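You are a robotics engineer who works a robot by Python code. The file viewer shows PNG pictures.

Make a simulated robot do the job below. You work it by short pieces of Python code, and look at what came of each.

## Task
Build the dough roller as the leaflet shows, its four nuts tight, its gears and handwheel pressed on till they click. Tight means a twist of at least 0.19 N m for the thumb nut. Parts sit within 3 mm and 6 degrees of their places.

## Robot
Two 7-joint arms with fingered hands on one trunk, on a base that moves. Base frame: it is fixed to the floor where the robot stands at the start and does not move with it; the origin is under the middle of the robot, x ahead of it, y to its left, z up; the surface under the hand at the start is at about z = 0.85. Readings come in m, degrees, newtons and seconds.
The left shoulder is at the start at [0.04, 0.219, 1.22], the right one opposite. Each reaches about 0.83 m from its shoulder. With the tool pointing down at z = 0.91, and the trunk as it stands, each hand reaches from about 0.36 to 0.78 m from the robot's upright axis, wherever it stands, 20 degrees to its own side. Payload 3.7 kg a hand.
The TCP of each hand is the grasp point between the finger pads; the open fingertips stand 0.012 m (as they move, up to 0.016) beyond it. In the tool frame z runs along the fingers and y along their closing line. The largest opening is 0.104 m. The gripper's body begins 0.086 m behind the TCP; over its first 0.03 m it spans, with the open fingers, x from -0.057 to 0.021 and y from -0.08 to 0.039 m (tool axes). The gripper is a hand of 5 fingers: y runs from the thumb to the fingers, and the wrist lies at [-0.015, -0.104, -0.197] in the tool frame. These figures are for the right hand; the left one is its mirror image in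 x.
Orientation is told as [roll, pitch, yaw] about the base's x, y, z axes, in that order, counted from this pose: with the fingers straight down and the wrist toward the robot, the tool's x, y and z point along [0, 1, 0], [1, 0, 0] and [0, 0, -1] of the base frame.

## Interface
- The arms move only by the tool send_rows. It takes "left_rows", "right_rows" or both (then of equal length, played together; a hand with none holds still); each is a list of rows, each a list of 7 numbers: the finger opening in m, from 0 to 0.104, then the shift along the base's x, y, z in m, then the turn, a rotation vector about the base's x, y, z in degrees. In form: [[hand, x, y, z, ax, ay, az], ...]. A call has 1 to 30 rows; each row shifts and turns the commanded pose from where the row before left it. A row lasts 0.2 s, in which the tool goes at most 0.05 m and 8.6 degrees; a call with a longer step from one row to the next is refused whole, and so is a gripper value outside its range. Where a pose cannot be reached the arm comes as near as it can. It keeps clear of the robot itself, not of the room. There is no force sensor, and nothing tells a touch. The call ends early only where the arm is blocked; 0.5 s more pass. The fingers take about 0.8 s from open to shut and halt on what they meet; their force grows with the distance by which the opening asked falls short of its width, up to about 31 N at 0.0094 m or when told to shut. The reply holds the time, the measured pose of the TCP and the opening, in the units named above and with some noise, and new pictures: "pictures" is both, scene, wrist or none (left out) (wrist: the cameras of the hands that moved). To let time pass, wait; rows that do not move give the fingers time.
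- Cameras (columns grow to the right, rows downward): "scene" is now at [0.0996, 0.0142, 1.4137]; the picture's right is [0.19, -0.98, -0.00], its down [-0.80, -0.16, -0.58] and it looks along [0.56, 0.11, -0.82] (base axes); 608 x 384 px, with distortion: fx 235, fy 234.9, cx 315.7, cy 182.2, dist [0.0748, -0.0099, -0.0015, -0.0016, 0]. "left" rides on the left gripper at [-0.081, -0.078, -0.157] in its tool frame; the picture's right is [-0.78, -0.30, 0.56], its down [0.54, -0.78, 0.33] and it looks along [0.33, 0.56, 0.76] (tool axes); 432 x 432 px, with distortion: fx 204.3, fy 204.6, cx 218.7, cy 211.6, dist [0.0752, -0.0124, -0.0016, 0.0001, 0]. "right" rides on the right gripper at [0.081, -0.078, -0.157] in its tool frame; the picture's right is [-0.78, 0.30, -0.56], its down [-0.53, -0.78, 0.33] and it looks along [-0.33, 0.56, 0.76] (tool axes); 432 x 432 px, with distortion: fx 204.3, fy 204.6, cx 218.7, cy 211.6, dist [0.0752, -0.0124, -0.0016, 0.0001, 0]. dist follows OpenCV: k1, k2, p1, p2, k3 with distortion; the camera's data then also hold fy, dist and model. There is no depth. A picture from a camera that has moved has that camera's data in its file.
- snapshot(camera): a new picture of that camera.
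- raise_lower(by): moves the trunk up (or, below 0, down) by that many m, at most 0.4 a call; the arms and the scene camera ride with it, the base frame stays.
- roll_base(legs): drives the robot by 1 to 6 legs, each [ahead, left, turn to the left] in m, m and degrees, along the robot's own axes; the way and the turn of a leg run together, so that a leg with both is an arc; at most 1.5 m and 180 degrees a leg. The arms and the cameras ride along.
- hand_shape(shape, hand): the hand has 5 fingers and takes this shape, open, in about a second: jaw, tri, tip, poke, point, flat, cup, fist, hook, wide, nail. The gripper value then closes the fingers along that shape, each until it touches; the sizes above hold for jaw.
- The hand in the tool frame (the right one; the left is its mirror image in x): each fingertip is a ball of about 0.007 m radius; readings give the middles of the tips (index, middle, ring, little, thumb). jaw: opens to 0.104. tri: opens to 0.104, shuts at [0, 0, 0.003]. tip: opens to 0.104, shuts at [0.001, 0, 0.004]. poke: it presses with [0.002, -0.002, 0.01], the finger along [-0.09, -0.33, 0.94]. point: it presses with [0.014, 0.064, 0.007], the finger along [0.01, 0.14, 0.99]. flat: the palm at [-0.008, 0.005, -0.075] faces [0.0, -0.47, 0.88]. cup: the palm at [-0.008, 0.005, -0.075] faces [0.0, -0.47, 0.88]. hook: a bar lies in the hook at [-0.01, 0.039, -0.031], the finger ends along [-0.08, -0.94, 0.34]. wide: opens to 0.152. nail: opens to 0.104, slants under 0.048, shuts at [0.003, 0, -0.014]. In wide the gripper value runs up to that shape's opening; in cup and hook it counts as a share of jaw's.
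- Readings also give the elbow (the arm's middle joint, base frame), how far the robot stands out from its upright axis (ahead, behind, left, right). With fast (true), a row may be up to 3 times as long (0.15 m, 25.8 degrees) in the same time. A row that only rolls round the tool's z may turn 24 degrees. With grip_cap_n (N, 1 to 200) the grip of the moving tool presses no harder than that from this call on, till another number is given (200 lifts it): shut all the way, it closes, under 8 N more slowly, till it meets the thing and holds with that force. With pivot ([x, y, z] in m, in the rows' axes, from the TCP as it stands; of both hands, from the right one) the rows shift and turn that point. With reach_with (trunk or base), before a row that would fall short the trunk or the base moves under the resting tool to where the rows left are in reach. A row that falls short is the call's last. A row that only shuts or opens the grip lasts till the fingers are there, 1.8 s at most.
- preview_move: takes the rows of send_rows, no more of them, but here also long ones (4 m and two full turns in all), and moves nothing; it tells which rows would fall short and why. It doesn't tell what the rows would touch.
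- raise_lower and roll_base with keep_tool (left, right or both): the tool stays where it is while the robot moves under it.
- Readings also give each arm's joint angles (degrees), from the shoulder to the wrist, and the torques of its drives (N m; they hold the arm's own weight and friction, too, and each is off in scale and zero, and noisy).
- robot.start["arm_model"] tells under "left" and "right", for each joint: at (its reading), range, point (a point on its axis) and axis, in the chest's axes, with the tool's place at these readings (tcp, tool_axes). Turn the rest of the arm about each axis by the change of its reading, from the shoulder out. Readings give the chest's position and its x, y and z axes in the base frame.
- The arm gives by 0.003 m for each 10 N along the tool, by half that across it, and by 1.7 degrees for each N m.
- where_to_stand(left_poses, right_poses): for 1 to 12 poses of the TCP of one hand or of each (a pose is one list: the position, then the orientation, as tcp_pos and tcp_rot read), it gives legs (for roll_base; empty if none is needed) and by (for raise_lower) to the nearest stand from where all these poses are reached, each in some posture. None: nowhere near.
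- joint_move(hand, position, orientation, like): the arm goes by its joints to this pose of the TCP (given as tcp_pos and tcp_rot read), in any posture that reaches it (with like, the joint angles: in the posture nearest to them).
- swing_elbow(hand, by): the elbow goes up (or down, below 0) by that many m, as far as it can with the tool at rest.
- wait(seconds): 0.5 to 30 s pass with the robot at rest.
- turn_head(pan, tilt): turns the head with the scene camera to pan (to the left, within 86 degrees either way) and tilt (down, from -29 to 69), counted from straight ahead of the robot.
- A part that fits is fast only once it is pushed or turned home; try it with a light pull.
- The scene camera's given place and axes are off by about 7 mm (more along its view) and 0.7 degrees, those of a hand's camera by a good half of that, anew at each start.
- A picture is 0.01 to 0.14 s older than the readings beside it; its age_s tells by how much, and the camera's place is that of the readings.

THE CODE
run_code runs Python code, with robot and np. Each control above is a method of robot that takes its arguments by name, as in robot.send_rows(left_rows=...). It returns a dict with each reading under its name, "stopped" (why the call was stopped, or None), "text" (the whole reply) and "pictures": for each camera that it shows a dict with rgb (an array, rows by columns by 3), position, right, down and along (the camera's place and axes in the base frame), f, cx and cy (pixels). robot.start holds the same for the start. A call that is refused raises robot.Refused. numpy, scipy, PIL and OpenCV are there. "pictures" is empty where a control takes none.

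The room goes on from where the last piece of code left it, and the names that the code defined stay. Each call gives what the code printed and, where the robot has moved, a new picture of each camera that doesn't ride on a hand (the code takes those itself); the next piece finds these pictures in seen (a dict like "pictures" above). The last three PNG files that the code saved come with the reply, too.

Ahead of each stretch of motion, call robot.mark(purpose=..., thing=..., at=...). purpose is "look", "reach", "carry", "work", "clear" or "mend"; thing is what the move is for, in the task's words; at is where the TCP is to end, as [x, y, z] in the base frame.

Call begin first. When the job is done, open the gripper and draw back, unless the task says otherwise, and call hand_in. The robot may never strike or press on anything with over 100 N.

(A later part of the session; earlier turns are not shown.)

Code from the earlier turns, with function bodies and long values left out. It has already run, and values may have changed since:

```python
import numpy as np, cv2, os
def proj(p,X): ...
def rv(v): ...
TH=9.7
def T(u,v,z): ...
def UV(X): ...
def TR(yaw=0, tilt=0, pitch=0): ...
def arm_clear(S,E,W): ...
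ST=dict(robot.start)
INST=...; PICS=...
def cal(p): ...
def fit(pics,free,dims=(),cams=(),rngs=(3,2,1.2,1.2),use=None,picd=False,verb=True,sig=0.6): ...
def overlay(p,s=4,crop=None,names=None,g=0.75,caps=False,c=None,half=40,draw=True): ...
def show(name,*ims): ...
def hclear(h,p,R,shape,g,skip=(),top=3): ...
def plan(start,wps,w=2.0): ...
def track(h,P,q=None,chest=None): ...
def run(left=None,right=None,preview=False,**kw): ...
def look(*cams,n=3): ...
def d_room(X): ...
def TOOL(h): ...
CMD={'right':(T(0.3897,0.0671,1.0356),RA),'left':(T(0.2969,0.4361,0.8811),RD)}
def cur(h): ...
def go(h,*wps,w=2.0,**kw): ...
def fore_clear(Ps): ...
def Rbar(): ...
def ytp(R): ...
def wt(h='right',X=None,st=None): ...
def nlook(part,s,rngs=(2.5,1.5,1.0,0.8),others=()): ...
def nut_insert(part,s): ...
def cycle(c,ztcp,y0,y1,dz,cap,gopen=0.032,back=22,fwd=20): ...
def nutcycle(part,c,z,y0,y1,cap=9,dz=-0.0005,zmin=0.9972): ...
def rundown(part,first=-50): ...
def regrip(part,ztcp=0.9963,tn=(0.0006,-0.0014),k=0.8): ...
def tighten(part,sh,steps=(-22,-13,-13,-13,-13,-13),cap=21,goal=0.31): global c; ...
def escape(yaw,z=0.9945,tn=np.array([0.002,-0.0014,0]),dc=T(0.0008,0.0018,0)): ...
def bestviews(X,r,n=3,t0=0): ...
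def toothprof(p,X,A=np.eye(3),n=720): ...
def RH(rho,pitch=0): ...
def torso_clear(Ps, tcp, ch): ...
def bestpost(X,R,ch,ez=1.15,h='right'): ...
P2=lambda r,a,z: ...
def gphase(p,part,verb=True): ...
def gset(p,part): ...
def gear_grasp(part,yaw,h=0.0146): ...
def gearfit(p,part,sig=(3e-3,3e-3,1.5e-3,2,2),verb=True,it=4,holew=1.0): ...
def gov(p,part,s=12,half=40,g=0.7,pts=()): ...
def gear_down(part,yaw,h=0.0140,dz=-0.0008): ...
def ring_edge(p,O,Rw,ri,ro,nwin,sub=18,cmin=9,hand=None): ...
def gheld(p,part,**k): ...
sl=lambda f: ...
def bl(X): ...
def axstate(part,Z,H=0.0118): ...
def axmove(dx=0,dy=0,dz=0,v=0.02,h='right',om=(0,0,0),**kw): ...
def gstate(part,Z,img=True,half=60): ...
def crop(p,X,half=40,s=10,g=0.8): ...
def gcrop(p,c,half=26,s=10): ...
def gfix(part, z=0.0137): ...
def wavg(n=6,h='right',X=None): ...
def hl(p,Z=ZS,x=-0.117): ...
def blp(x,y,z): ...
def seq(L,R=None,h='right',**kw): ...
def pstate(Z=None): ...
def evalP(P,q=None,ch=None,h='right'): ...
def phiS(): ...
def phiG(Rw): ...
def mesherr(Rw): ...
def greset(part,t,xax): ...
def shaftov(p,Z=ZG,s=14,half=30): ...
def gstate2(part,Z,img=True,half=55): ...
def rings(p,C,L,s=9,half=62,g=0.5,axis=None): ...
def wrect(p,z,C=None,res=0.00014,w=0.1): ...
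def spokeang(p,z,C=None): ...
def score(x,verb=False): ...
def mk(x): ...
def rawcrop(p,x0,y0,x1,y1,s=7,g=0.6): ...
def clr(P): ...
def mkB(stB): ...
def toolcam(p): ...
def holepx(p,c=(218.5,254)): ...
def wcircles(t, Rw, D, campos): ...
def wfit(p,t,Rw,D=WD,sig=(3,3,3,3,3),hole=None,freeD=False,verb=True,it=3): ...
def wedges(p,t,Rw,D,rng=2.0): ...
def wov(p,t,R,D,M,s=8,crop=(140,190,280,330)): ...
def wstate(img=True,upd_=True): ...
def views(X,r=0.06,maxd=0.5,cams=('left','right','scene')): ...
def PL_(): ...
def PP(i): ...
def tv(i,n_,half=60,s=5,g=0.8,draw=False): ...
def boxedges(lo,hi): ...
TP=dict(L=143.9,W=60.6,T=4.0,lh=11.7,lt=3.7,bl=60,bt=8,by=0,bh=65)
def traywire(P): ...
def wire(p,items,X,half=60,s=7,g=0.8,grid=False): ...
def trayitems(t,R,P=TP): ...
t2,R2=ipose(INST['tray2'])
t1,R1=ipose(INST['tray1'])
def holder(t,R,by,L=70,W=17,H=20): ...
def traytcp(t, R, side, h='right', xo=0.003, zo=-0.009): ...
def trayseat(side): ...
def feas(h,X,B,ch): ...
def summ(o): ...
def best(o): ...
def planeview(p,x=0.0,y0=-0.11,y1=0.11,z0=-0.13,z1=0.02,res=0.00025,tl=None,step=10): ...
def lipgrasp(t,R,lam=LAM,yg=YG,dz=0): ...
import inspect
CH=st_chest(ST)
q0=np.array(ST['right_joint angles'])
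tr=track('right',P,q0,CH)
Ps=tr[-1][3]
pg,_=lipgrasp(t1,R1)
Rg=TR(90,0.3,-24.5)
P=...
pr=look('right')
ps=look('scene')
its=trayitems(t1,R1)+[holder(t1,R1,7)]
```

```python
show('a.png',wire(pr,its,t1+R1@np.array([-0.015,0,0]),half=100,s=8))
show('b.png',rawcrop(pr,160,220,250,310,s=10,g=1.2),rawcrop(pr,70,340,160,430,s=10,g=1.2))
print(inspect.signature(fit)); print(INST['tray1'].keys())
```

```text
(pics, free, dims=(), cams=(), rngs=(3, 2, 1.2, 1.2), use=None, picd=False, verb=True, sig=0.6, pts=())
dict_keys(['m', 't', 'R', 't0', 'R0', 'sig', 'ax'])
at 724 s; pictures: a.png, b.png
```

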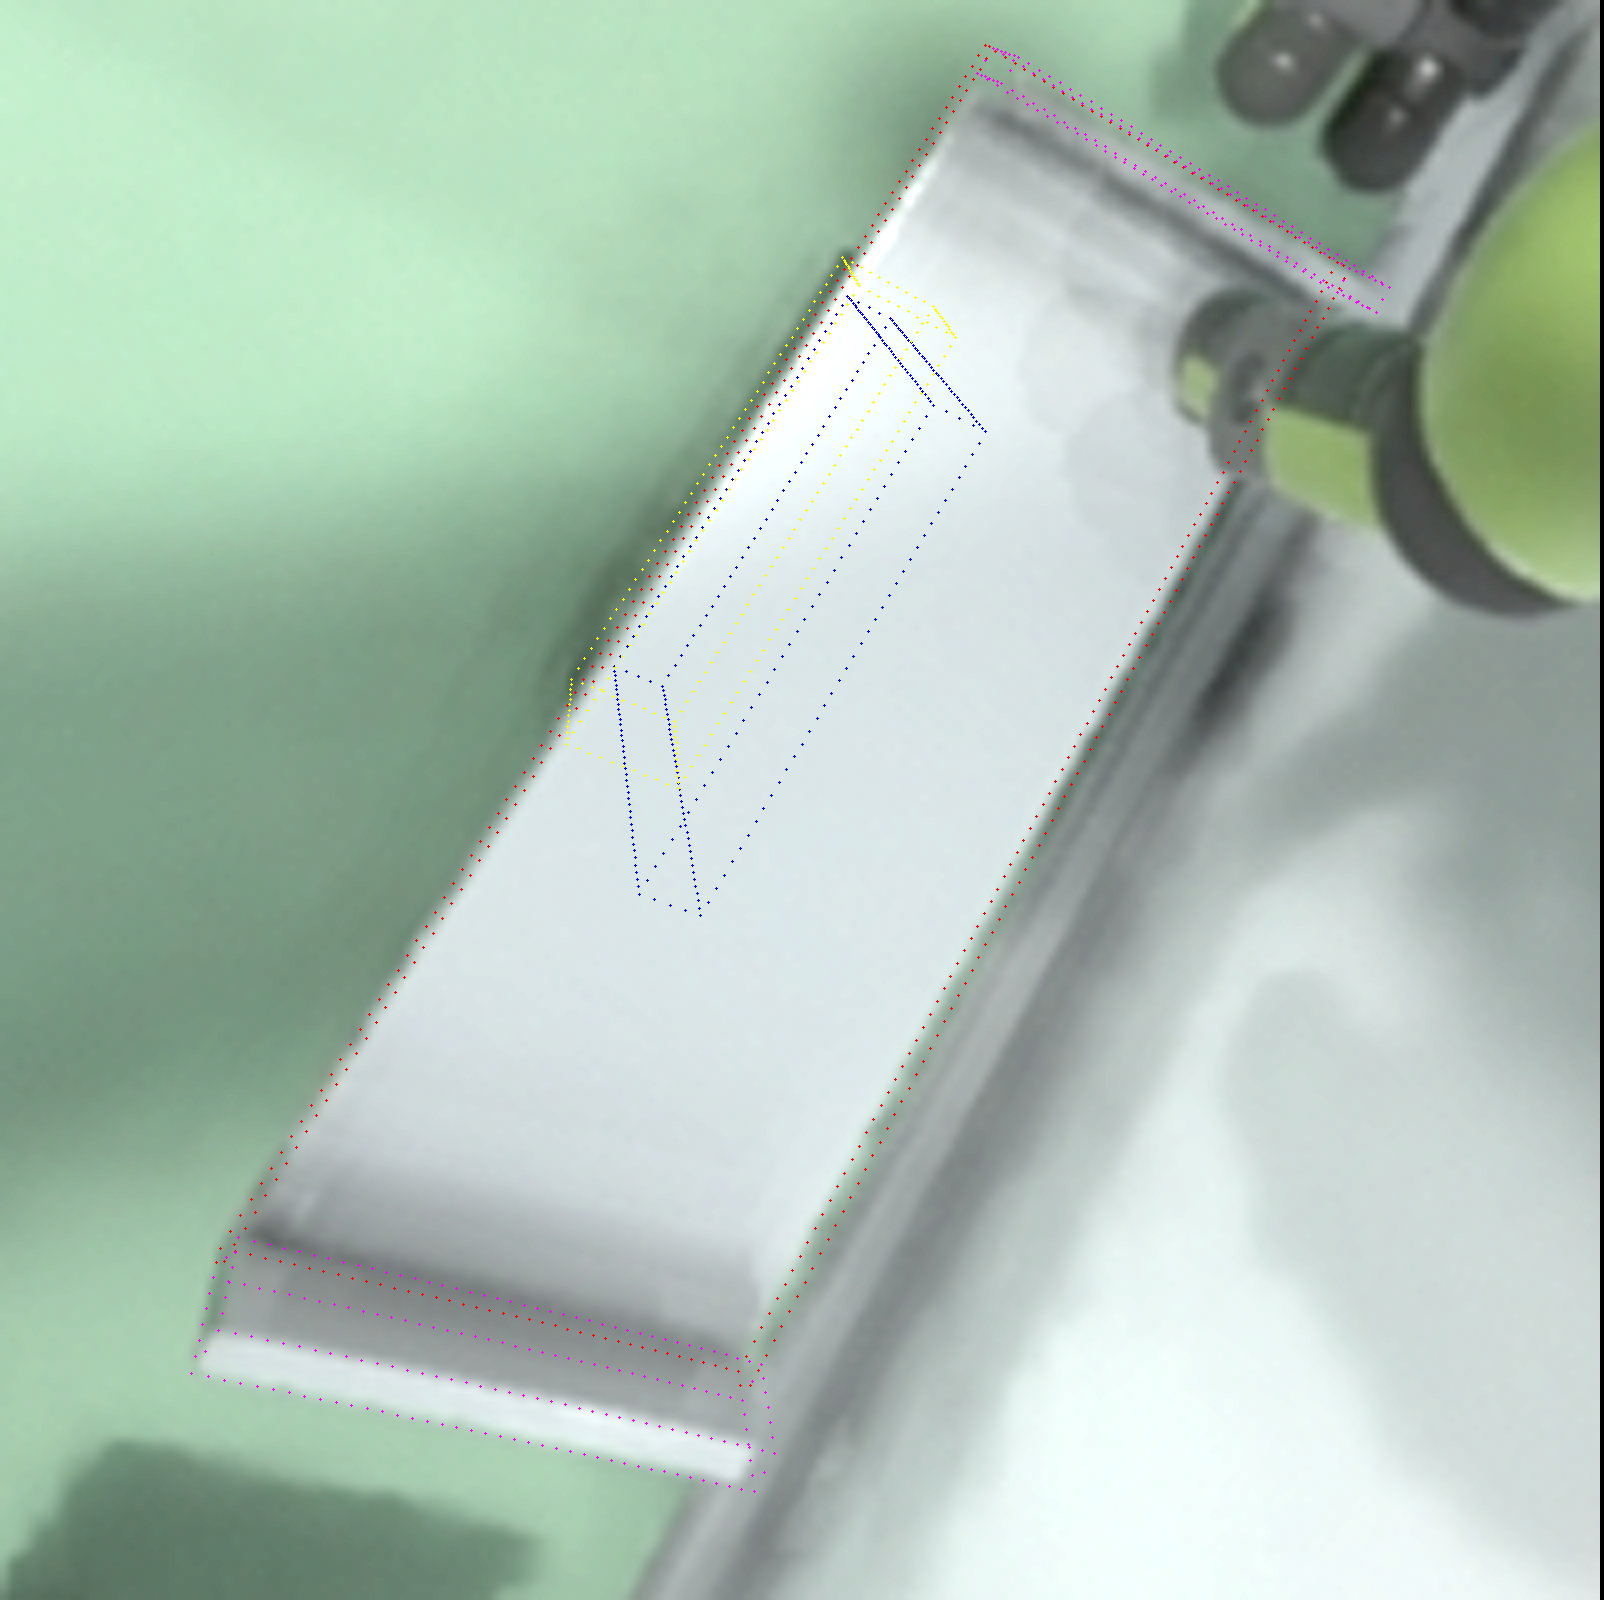

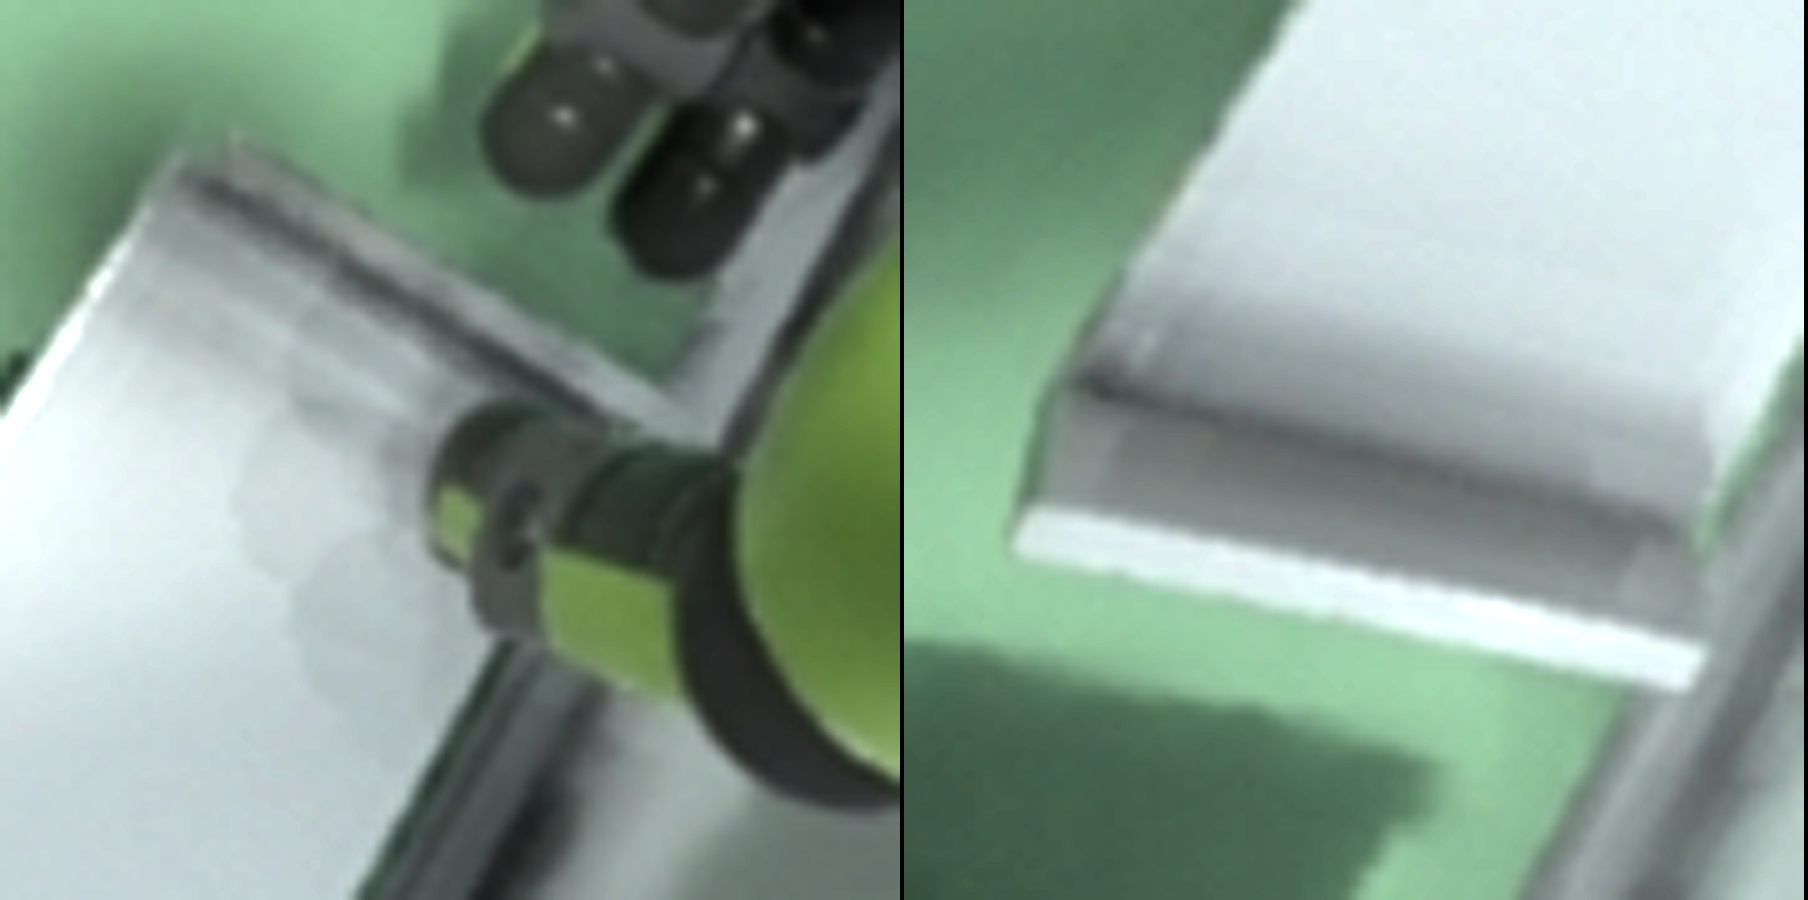

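```python
from scipy.optimize import least_squares
from scipy.ndimage import map_coordinates
def tedge(nm,P):
    L,W,T_,lh,lt=P['L']/2,P['W']/2,P['T'],P['lh'],P['lt']; b0,b1=P['by']-P['bt']/2,P['by']+P['bt']/2; bl=P['bl']/2; bh=P['bh']
    E={'Fb':((-L,W,-T_),(L,W,-T_)),'Ft':((-L,W,0),(L,W,0)),'Bt':((-L,-W,0),(L,-W,0)),'Bb':((-L,-W,-T_),(L,-W,-T_)),
       'mO':((-L,-W,lh),(-L,W,lh)),'mI':((-L+lt,-W,lh),(-L+lt,W,lh)),'mR':((-L+lt,-W,0),(-L+lt,W,0)),'mB':((-L,-W,-T_),(-L,W,-T_)),
       'pO':((L,-W,lh),(L,W,lh)),'pI':((L-lt,-W,lh),(L-lt,W,lh)),'pR':((L-lt,-W,0),(L-lt,W,0)),'pB':((L,-W,-T_),(L,W,-T_)),
       'mVF':((-L,W,-T_),(-L,W,lh)),'mEB':((-L,-W,lh),(-L+lt,-W,lh)),'mEF':((-L,W,lh),(-L+lt,W,lh)),'mVB':((-L+lt,-W,0),(-L+lt,-W,lh)),'mVFi':((-L+lt,W,0),(-L+lt,W,lh)),
       'pVF':((L,W,-T_),(L,W,lh)),'pEB':((L,-W,lh),(L-lt,-W,lh)),'pEF':((L,W,lh),(L-lt,W,lh)),
       'tFb':((-bl,b1,-bh),(bl,b1,-bh)),'tBb':((-bl,b0,-bh),(bl,b0,-bh)),
       'tmF':((-bl,b1,-T_),(-bl,b1,-bh)),'tpF':((bl,b1,-T_),(bl,b1,-bh)),'tmB':((-bl,b0,-T_),(-bl,b0,-bh)),'tpB':((bl,b0,-T_),(bl,b0,-bh)),
       'tmb':((-bl,b0,-bh),(-bl,b1,-bh)),'tpb':((bl,b0,-bh),(bl,b1,-bh))}
    a,b=E[nm]; return np.array(a,float),np.array(b,float)
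def tfit(obs,t,R,P,dims={},sig=(3,3,3,3,3,3),rngs=(3,2,1.3,1.3),held=False,pd=0.0,verb=True):
    # obs: [(pic,[(edge,s0,s1)...])]; pose in base frame, or in the tool frame if held
    dn=list(dims); x=np.zeros(6+len(dn)+3*len(obs)); Qs=[cal(p) for p,_ in obs]
    def st(x):
        Pn=dict(P); 
        for i,k in enumerate(dn): Pn[k]=P[k]+x[6+i]
        return t+R@x[:3]*1e-3,R@rv(x[3:6]),Pn
    def pts(x,k,nm,s):
        t_,R_,Pn=st(x); a,b=tedge(nm,Pn); X=t_+(a+(b-a)*s[:,None])*1e-3@R_.T
        if held: a_,B_=obs[k][0]['tools']['right']; X=a_+X@B_.T
        if pd: X=X+x[6+len(dn)+3*k:][:3]*1e-3*(0 if held and obs[k][0]['rgb'].shape[0]==432 else 1)
        return proj(Qs[k],X)
    for rg in rngs:
        M=[]
        for k,(p,EL) in enumerate(obs):
            im=cv2.GaussianBlur(p['rgb'].astype(np.float32),(0,0),0.5)
            for nm,s0,s1 in EL:
                e=pts(x,k,nm,np.array([s0,s1])); n=max(2,int(np.linalg.norm(e[1]-e[0])/2.0)); s=np.linspace(s0,s1,n)
                uv=pts(x,k,nm,s); d=pts(x,k,nm,s+1e-3)-uv; d/=np.linalg.norm(d,axis=1)[:,None]; nr=np.c_[-d[:,1],d[:,0]]
                o=np.arange(-rg-0.6,rg+0.61,0.1); prof=0
                for al in (-0.7,0,0.7):
                    G=uv[:,None]+nr[:,None]*o[None,:,None]+d[:,None]*al
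                    prof=prof+np.stack([map_coordinates(im[...,c],[G[...,1],G[...,0]],order=3,mode='nearest') for c in range(3)],-1)/3
                g=np.linalg.norm(prof[:,10:]-prof[:,:-10],axis=-1); oo=o[5:-5]; j=g.argmax(1); ok=(j>0)&(j<len(oo)-1)&(g.max(1)>8)
                if ok.any(): M.append((k,nm,s[ok],(uv+nr*oo[j][:,None])[ok],nr[ok]))
        def res(x,parts=False):
            r=[((pts(x,k,nm,s)-m)*nr).sum(1) for k,nm,s,m,nr in M]
            if parts: return r
            w=[q/0.25/np.sqrt(max(1,len(q)/4)) for q in r]
            return np.concatenate(w+[x[:6]/np.array(sig),x[6:6+len(dn)]/np.array([dims[k] for k in dn]),x[6+len(dn):]/(pd or 1)])
        S=least_squares(res,x,loss='soft_l1',f_scale=1.0); x=S.x
    sd=np.sqrt(np.diag(np.linalg.inv(S.jac.T@S.jac)))
    if verb:
        print('d',x[:6].round(2),'sd',sd[:6].round(2),{k:(round(P[k]+x[6+i],2),round(sd[6+i],2)) for i,k in enumerate(dn)},x[6+len(dn):].round(1) if pd else '')
        print('  '.join('%d%s n%d %.2f/%.2f'%(m[0],m[1],len(r),r.mean(),r.std()) for m,r in zip(M,res(x,True))))
    return st(x)
def tdesc(t,R): print('uvz',(UV(t)*1e3).round(1),'yaw %.2f slope x %.2f slope y %.2f'%(np.degrees(np.arctan2(R[1,0],R[0,0]))-TH,np.degrees(np.arcsin(R[2,0])),np.degrees(np.arcsin(R[2,1]))))
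print([ (i,PICS[i]['rgb'].shape[0]) for i in list(PICS)[-5:]] if isinstance(PICS,dict) else [(q['id'],q['rgb'].shape[0]) for q in PICS[-5:]], pr['id'])
```

```text
[('p430', 384), ('p431', 432), ('p432', 384), ('p433', 432), ('p434', 384)] p433
at 724 s; pictures: none, as the robot has not moved
```

```python
pA,pB=PP('p431'),PP('p433')
EA=[('Fb',0.02,0.3),('Fb',0.3,0.55),('Fb',0.6,0.85),('mO',0.5,0.95),('mI',0.5,0.85)]
EB=[('Fb',0.05,0.45),('Fb',0.5,0.92),('Bt',0.06,0.4),('Bt',0.4,0.75),('mO',0.1,0.5),('mO',0.5,0.95),('mI',0.05,0.5),('mI',0.5,0.92),('pO',0.25,0.85),('mVF',0.2,0.9),('mEB',0.2,0.8)]
ta,Ra,Pa=tfit([(pB,EB)],t1,R1,TP); tdesc(ta,Ra)
tb,Rb_,Pb=tfit([(pA,EA),(pB,EB)],t1,R1,TP,dims=dict(L=2,W=1.5,T=0.7,lh=1,lt=0.7),pd=0.7); tdesc(tb,Rb_)
show('a.png',wire(pB,trayitems(tb,Rb_,Pb),t1+R1@np.array([-0.015,0,0]),half=100,s=8))
```

```text
d [-2.06 -1.74 -4.03  2.25  0.57 -0.95] sd [0.17 0.15 0.38 0.24 0.37 0.15] {} 
0Fb n38 -0.35/0.25  0Fb n33 0.15/0.13  0Bt n30 0.23/0.21  0Bt n26 -0.05/0.10  0mO n13 0.04/0.13  0mO n16 -0.26/0.17  0mI n14 0.16/0.13  0mI n15 0.16/0.06  0pO n14 -0.27/0.56  0mVF n5 0.20/0.44  0mEB n2 0.64/0.05
uvz [ 703. -109.  918.] yaw 88.70 slope x -2.15 slope y 4.80
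d [-0.53  0.45  1.29  0.65 -1.67 -0.06] sd [0.61 0.86 1.3  0.41 0.58 0.24] {'L': (np.float64(142.05), np.float64(0.83)), 'W': (np.float64(58.61), np.float64(0.46)), 'T': (np.float64(3.23), np.float64(0.85)), 'lh': (np.float64(11.71), np.float64(0.43)), 'lt': (np.float64(3.57), np.float64(0.09))} [ 0.2  0.3  0.1 -0.2 -0.3 -0.1]
0Fb n15 0.09/0.23  0Fb n11 0.05/0.12  0Fb n10 -0.17/0.14  0mO n6 -0.07/0.10  0mI n5 0.14/0.29  1Fb n39 -0.13/0.24  1Fb n33 0.09/0.09  1Bt n29 0.01/0.13  1Bt n26 0.02/0.06  1mO n13 0.08/0.09  1mO n16 -0.07/0.14  1mI n14 -0.07/0.10  1mI n15 0.04/0.04  1pO n15 -0.04/0.45  1mVF n5 0.05/0.65  1mEB n2 -0.04/0.05
uvz [ 701.  -107.3  923.4] yaw 89.46 slope x 0.14 slope y 3.23
at 724 s; pictures: a.png
```

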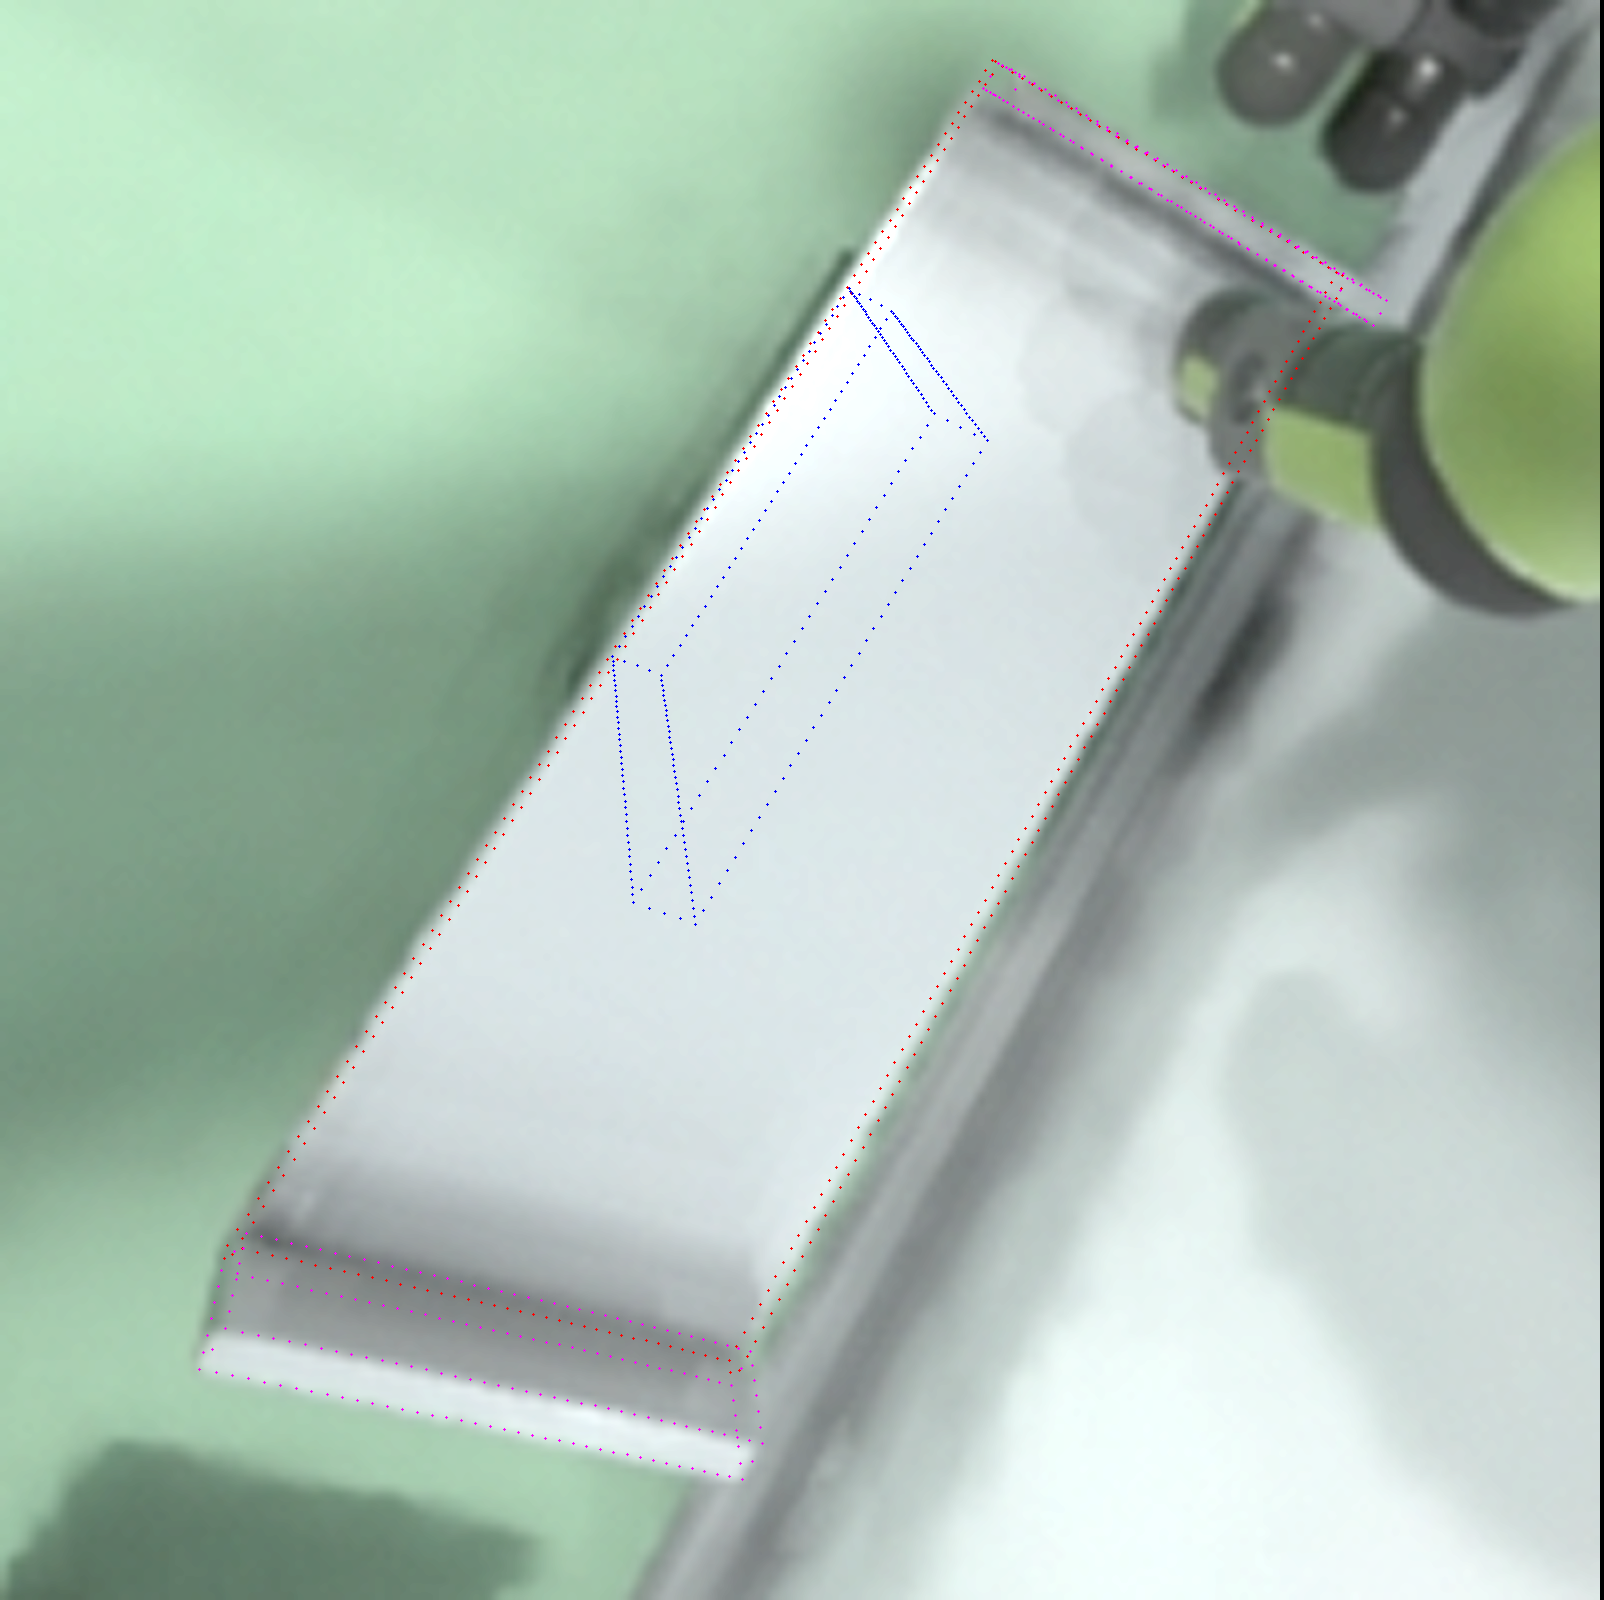

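```python
EA=[('Ft',0.02,0.3),('Ft',0.3,0.55),('mO',0.5,0.95),('mI',0.5,0.85)]
EB=[('Ft',0.05,0.3),('Ft',0.3,0.55),('Bt',0.06,0.4),('Bt',0.4,0.75),('mO',0.1,0.5),('mO',0.5,0.95),('mI',0.05,0.5),('mI',0.5,0.92),('pO',0.25,0.85),('pI',0.25,0.85),('mVF',0.2,0.9),('mEB',0.2,0.8)]
tc,Rc,Pc=tfit([(pA,EA),(pB,EB)],tb,Rb_,Pb,dims=dict(L=2,W=2,lh=1,lt=0.7),pd=0.7,rngs=(2,1.3,1.3)); tdesc(tc,Rc)
its=trayitems(tc,Rc,Pc)
show('a.png',wire(pB,its,tc+Rc@np.array([0.062,0.01,0]),half=40,s=12),wire(pB,its,tc+Rc@np.array([-0.062,0.0,0]),half=40,s=12))
show('b.png',wire(pA,its,tc+Rc@np.array([0.03,0.01,0]),half=40,s=12),wire(pA,its,tc+Rc@np.array([-0.04,0.0,0]),half=40,s=12))
show('c.png',wire(PP('p432'),its,tc,half=32,s=15),wire(PP('p434'),its,tc,half=32,s=15))
```

```text
d [ 0.2   1.33  0.76 -0.72 -0.83  0.44] sd [0.54 0.8  1.2  0.34 0.49 0.22] {'L': (np.float64(141.59), np.float64(0.72)), 'W': (np.float64(58.85), np.float64(0.37)), 'lh': (np.float64(12.33), np.float64(0.38)), 'lt': (np.float64(3.59), np.float64(0.08))} [-0.2  0.1 -0.1  0.2 -0.1  0.1]
0Ft n15 0.02/0.27  0Ft n11 0.00/0.13  0mO n7 -0.04/0.09  0mI n4 0.04/0.11  1Ft n25 0.11/0.33  1Ft n22 0.02/0.12  1Bt n29 -0.05/0.12  1Bt n26 -0.00/0.07  1mO n13 0.07/0.09  1mO n16 -0.04/0.11  1mI n14 -0.07/0.10  1mI n15 0.07/0.07  1pO n15 -0.12/0.47  1pI n16 0.03/0.17  1mVF n5 0.28/0.47  1mEB n2 0.10/0.00
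uvz [ 699.7 -107.1  924.2] yaw 89.86 slope x 0.99 slope y 2.51
at 724 s; pictures: a.png, b.png, c.png
```

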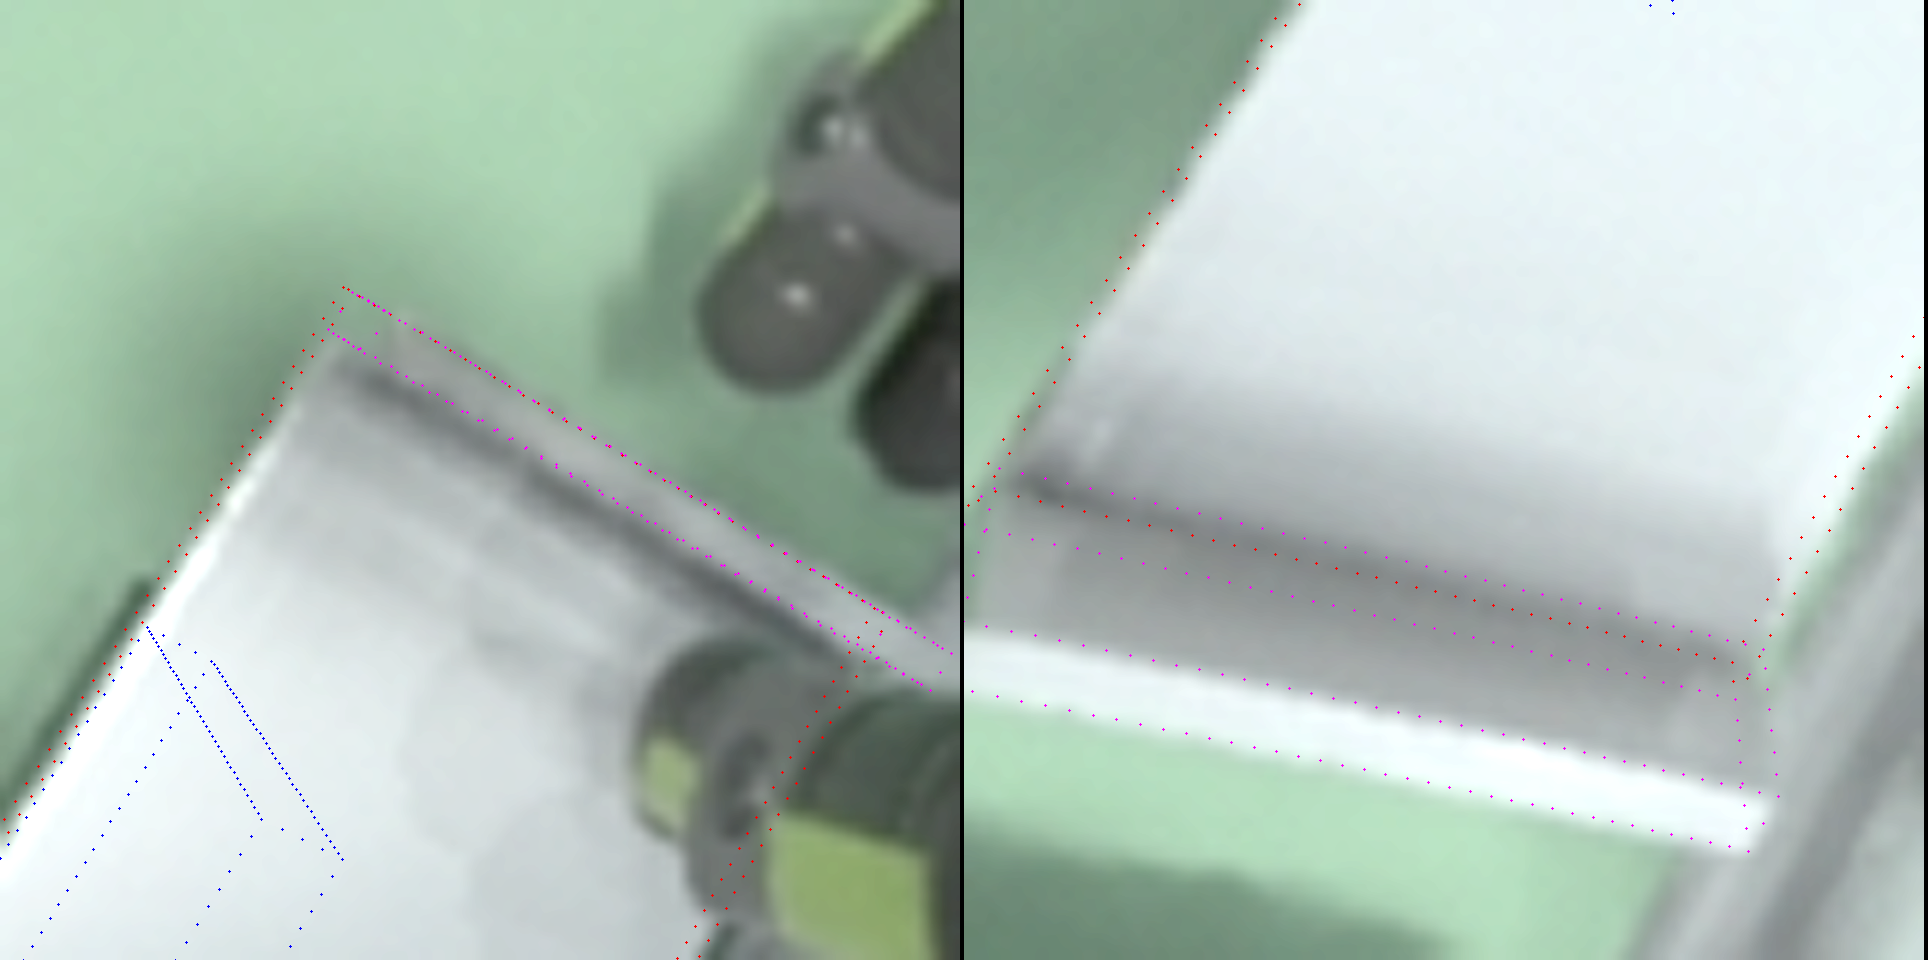

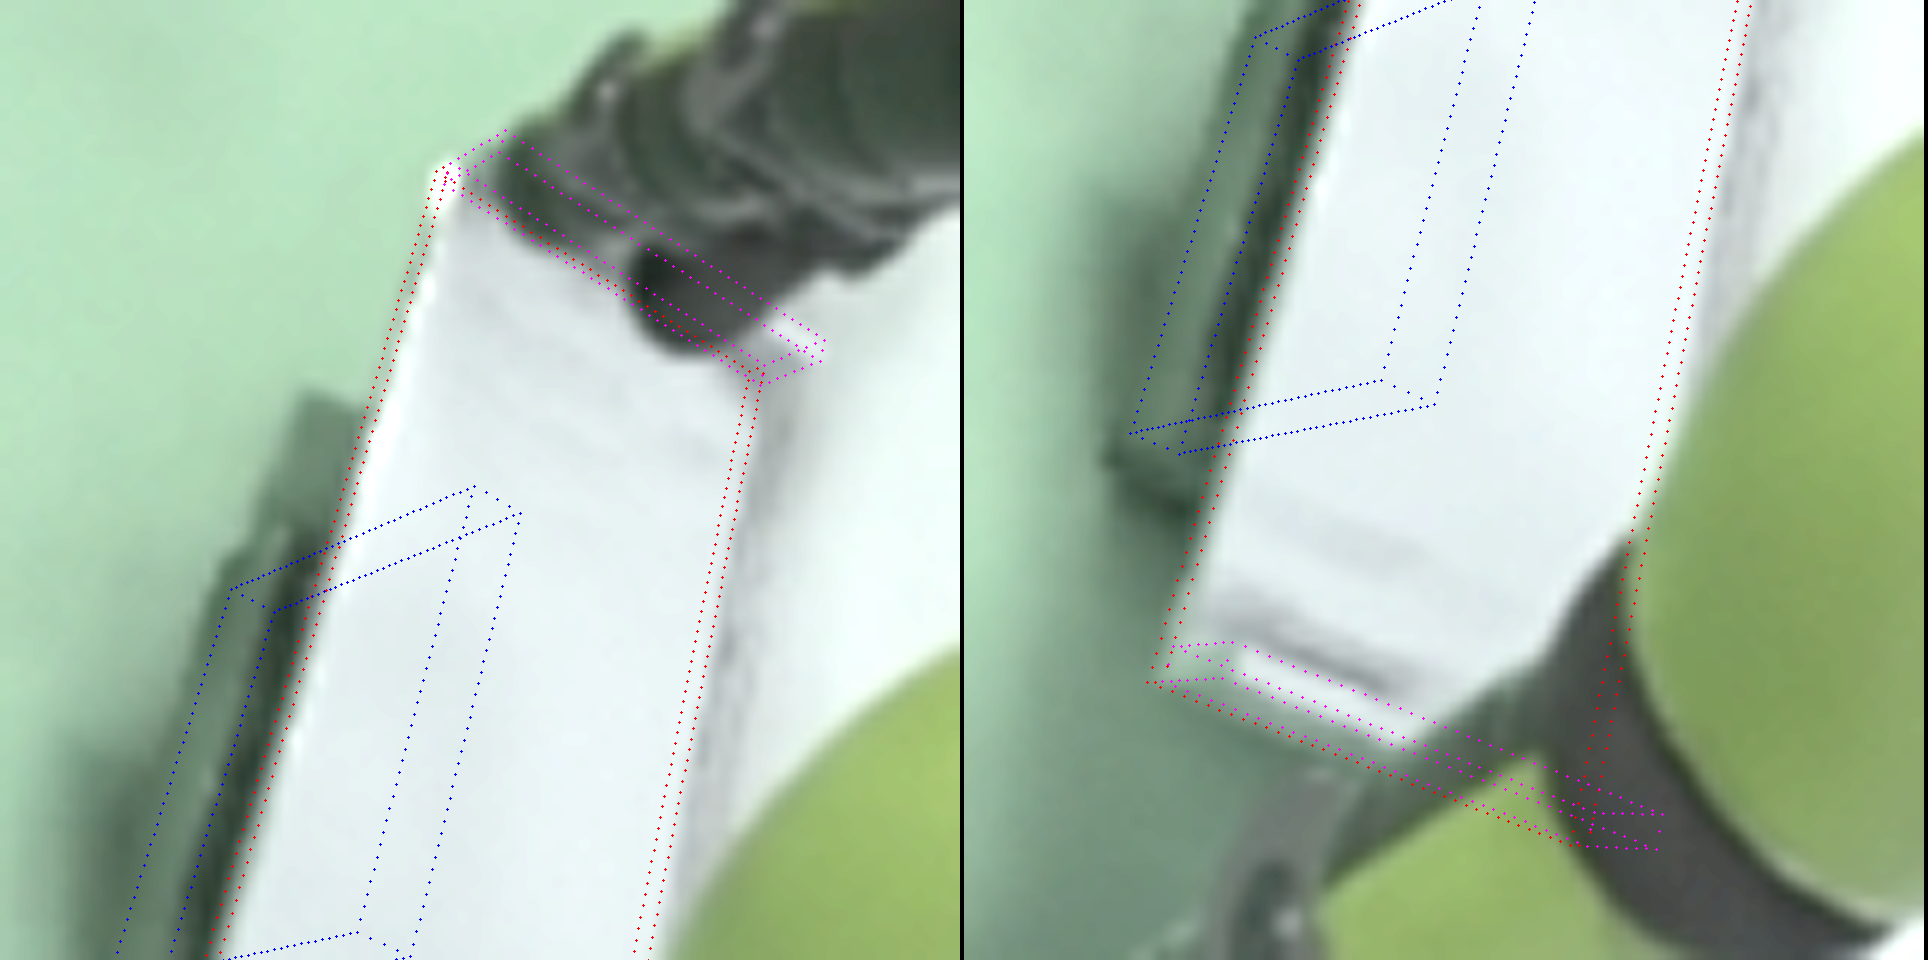

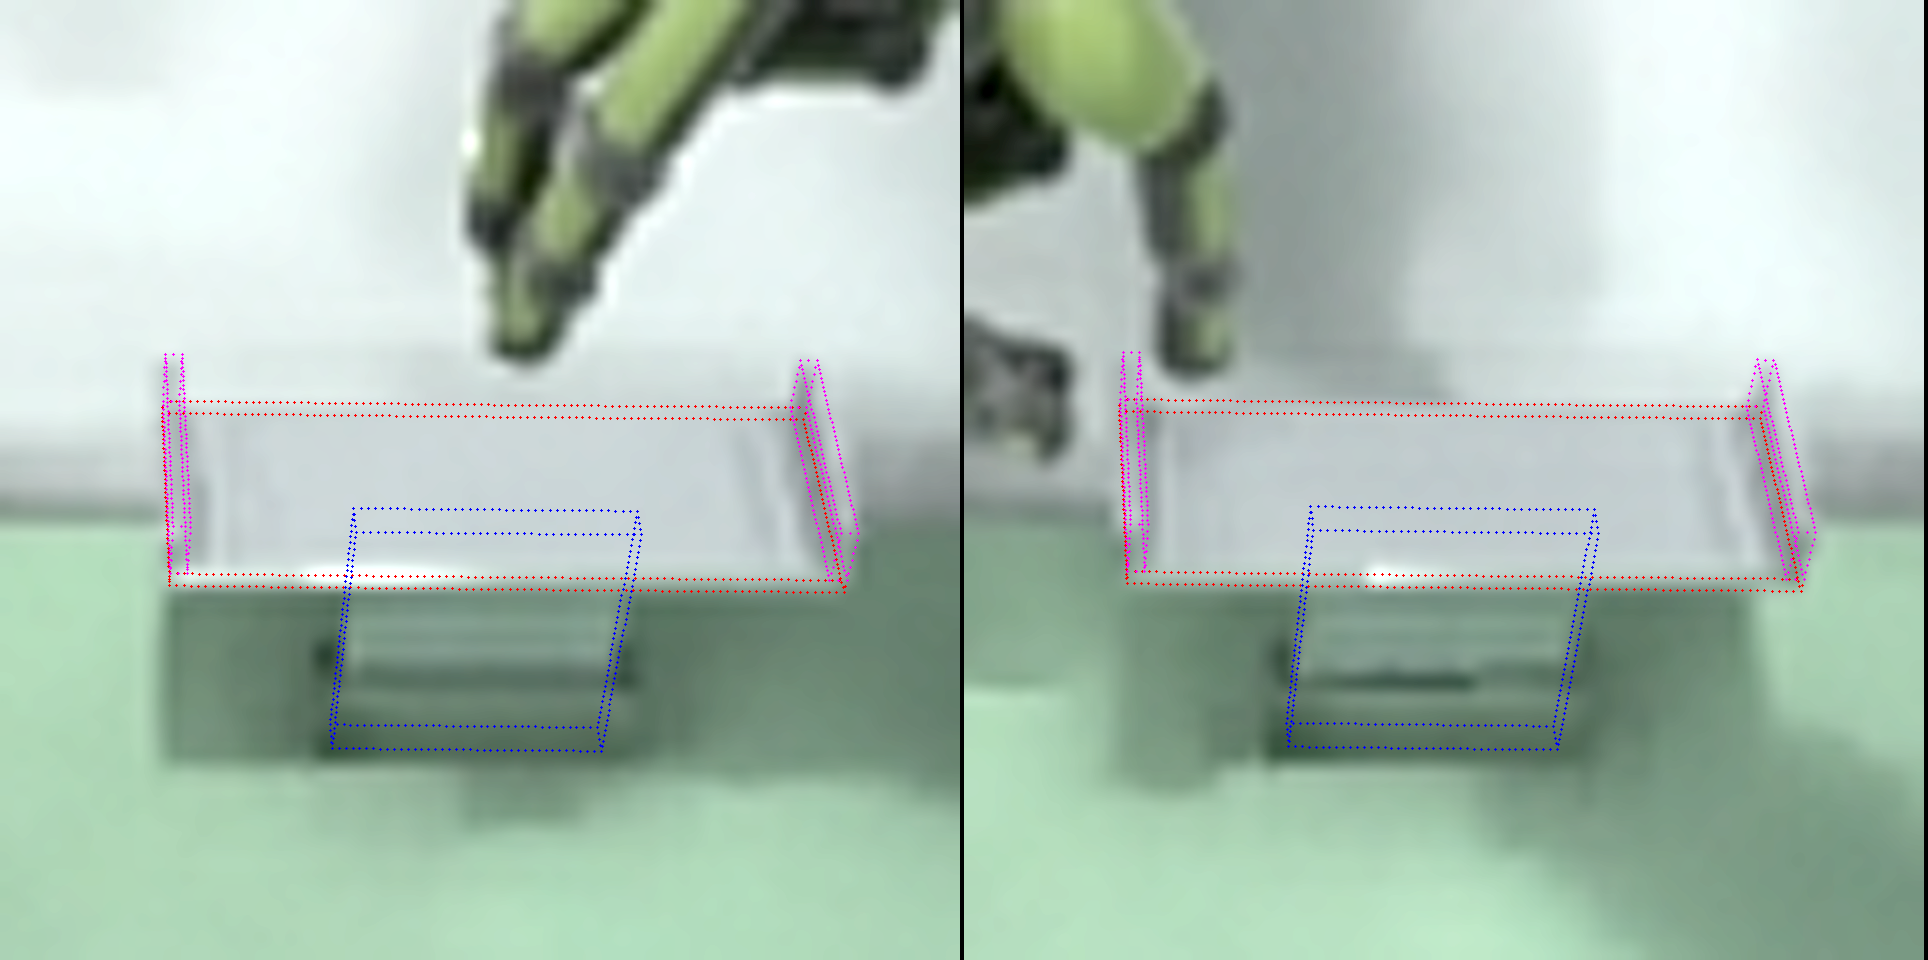

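```python
R0_=rv([0,0,TH+89.7])@rv([2.6,0,0]); t0_=T(0.7005,-0.1072,0.9230)
TP2=dict(TP,L=142.3,W=59.2,lh=12.0,lt=3.6,T=3.8)
t1,R1,TP2=tfit([(pA,EA),(pB,EB)],t0_,R0_,TP2,dims=dict(L=2,W=2,lh=1,lt=0.7),sig=(2,2,0.8,1,0.15,1),pd=0.7,rngs=(2,1.3,1.3)); tdesc(t1,R1)
def lipP(t,R,P,dz=9.7,yg=-7): return t+R@np.array([P['L']/2+0.4,yg,dz])*1e-3
pg=lipP(t1,R1,TP2); print(UV(pg)*1e3)
a,B=TOOL('right'); print((UV(a)*1e3).round(1),(UV(CMD['right'][0])*1e3).round(1))
robot.mark(purpose='reach',thing='first tray',at=[float(x) for x in pg])
go('right',dict(p=pg+np.array([0,0,0.0005]),R=Rg,v=0.008)); wt()
pr=look('right'); ps=look('scene'); its=trayitems(t1,R1,TP2)
a,B=TOOL('right'); print('TCP in tray',(R1.T@(a-t1)*1e3).round(1))
show('a.png',wire(pr,its,pg,half=45,s=11),wire(ps,its,pg,half=30,s=16))
```

```text
d [-0.13  0.29  0.04  0.29 -0.1  -0.12] sd [0.51 0.63 0.67 0.29 0.18 0.14] {'L': (np.float64(141.68), np.float64(0.59)), 'W': (np.float64(59.2), np.float64(0.29)), 'lh': (np.float64(12.26), np.float64(0.4)), 'lt': (np.float64(3.57), np.float64(0.08))} [-0.2  0.1 -0.1  0.2 -0.1  0.1]
0Ft n15 0.05/0.26  0Ft n11 -0.03/0.14  0mO n7 -0.03/0.07  0mI n4 0.03/0.08  1Ft n25 0.12/0.34  1Ft n22 0.08/0.13  1Bt n29 -0.01/0.15  1Bt n26 -0.10/0.09  1mO n13 0.05/0.09  1mO n16 -0.02/0.11  1mI n14 -0.09/0.10  1mI n15 0.11/0.09  1pO n15 -0.16/0.47  1pI n16 0.06/0.12  1mVF n5 0.35/0.43  1mEB n2 0.28/0.05
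uvz [ 700.2 -107.3  923.1] yaw 89.58 slope x 0.09 slope y 2.89
[708.2159 -36.1629 932.5019]
[706.8 -32.8 953.5] [709.3 -34.3 953.8]
right uvz [706.3 -36.5 934.1] rpy [ 0.5 24.5 90.1] gap 0.0175 E [ 466. -194. 1195.] q [83.8, 35.9, -91.6, 39.9, 101.7, -76.1, -57.9] t 725.7
   off [-1.9 -0.4  1.1] [-0.   0.2  0. ]
   F tool [0.1 0.9 0.9] Mz 0.083
TCP in tray [71.9 -5.  10.6]
at 726 s; pictures: scene, a.png
```

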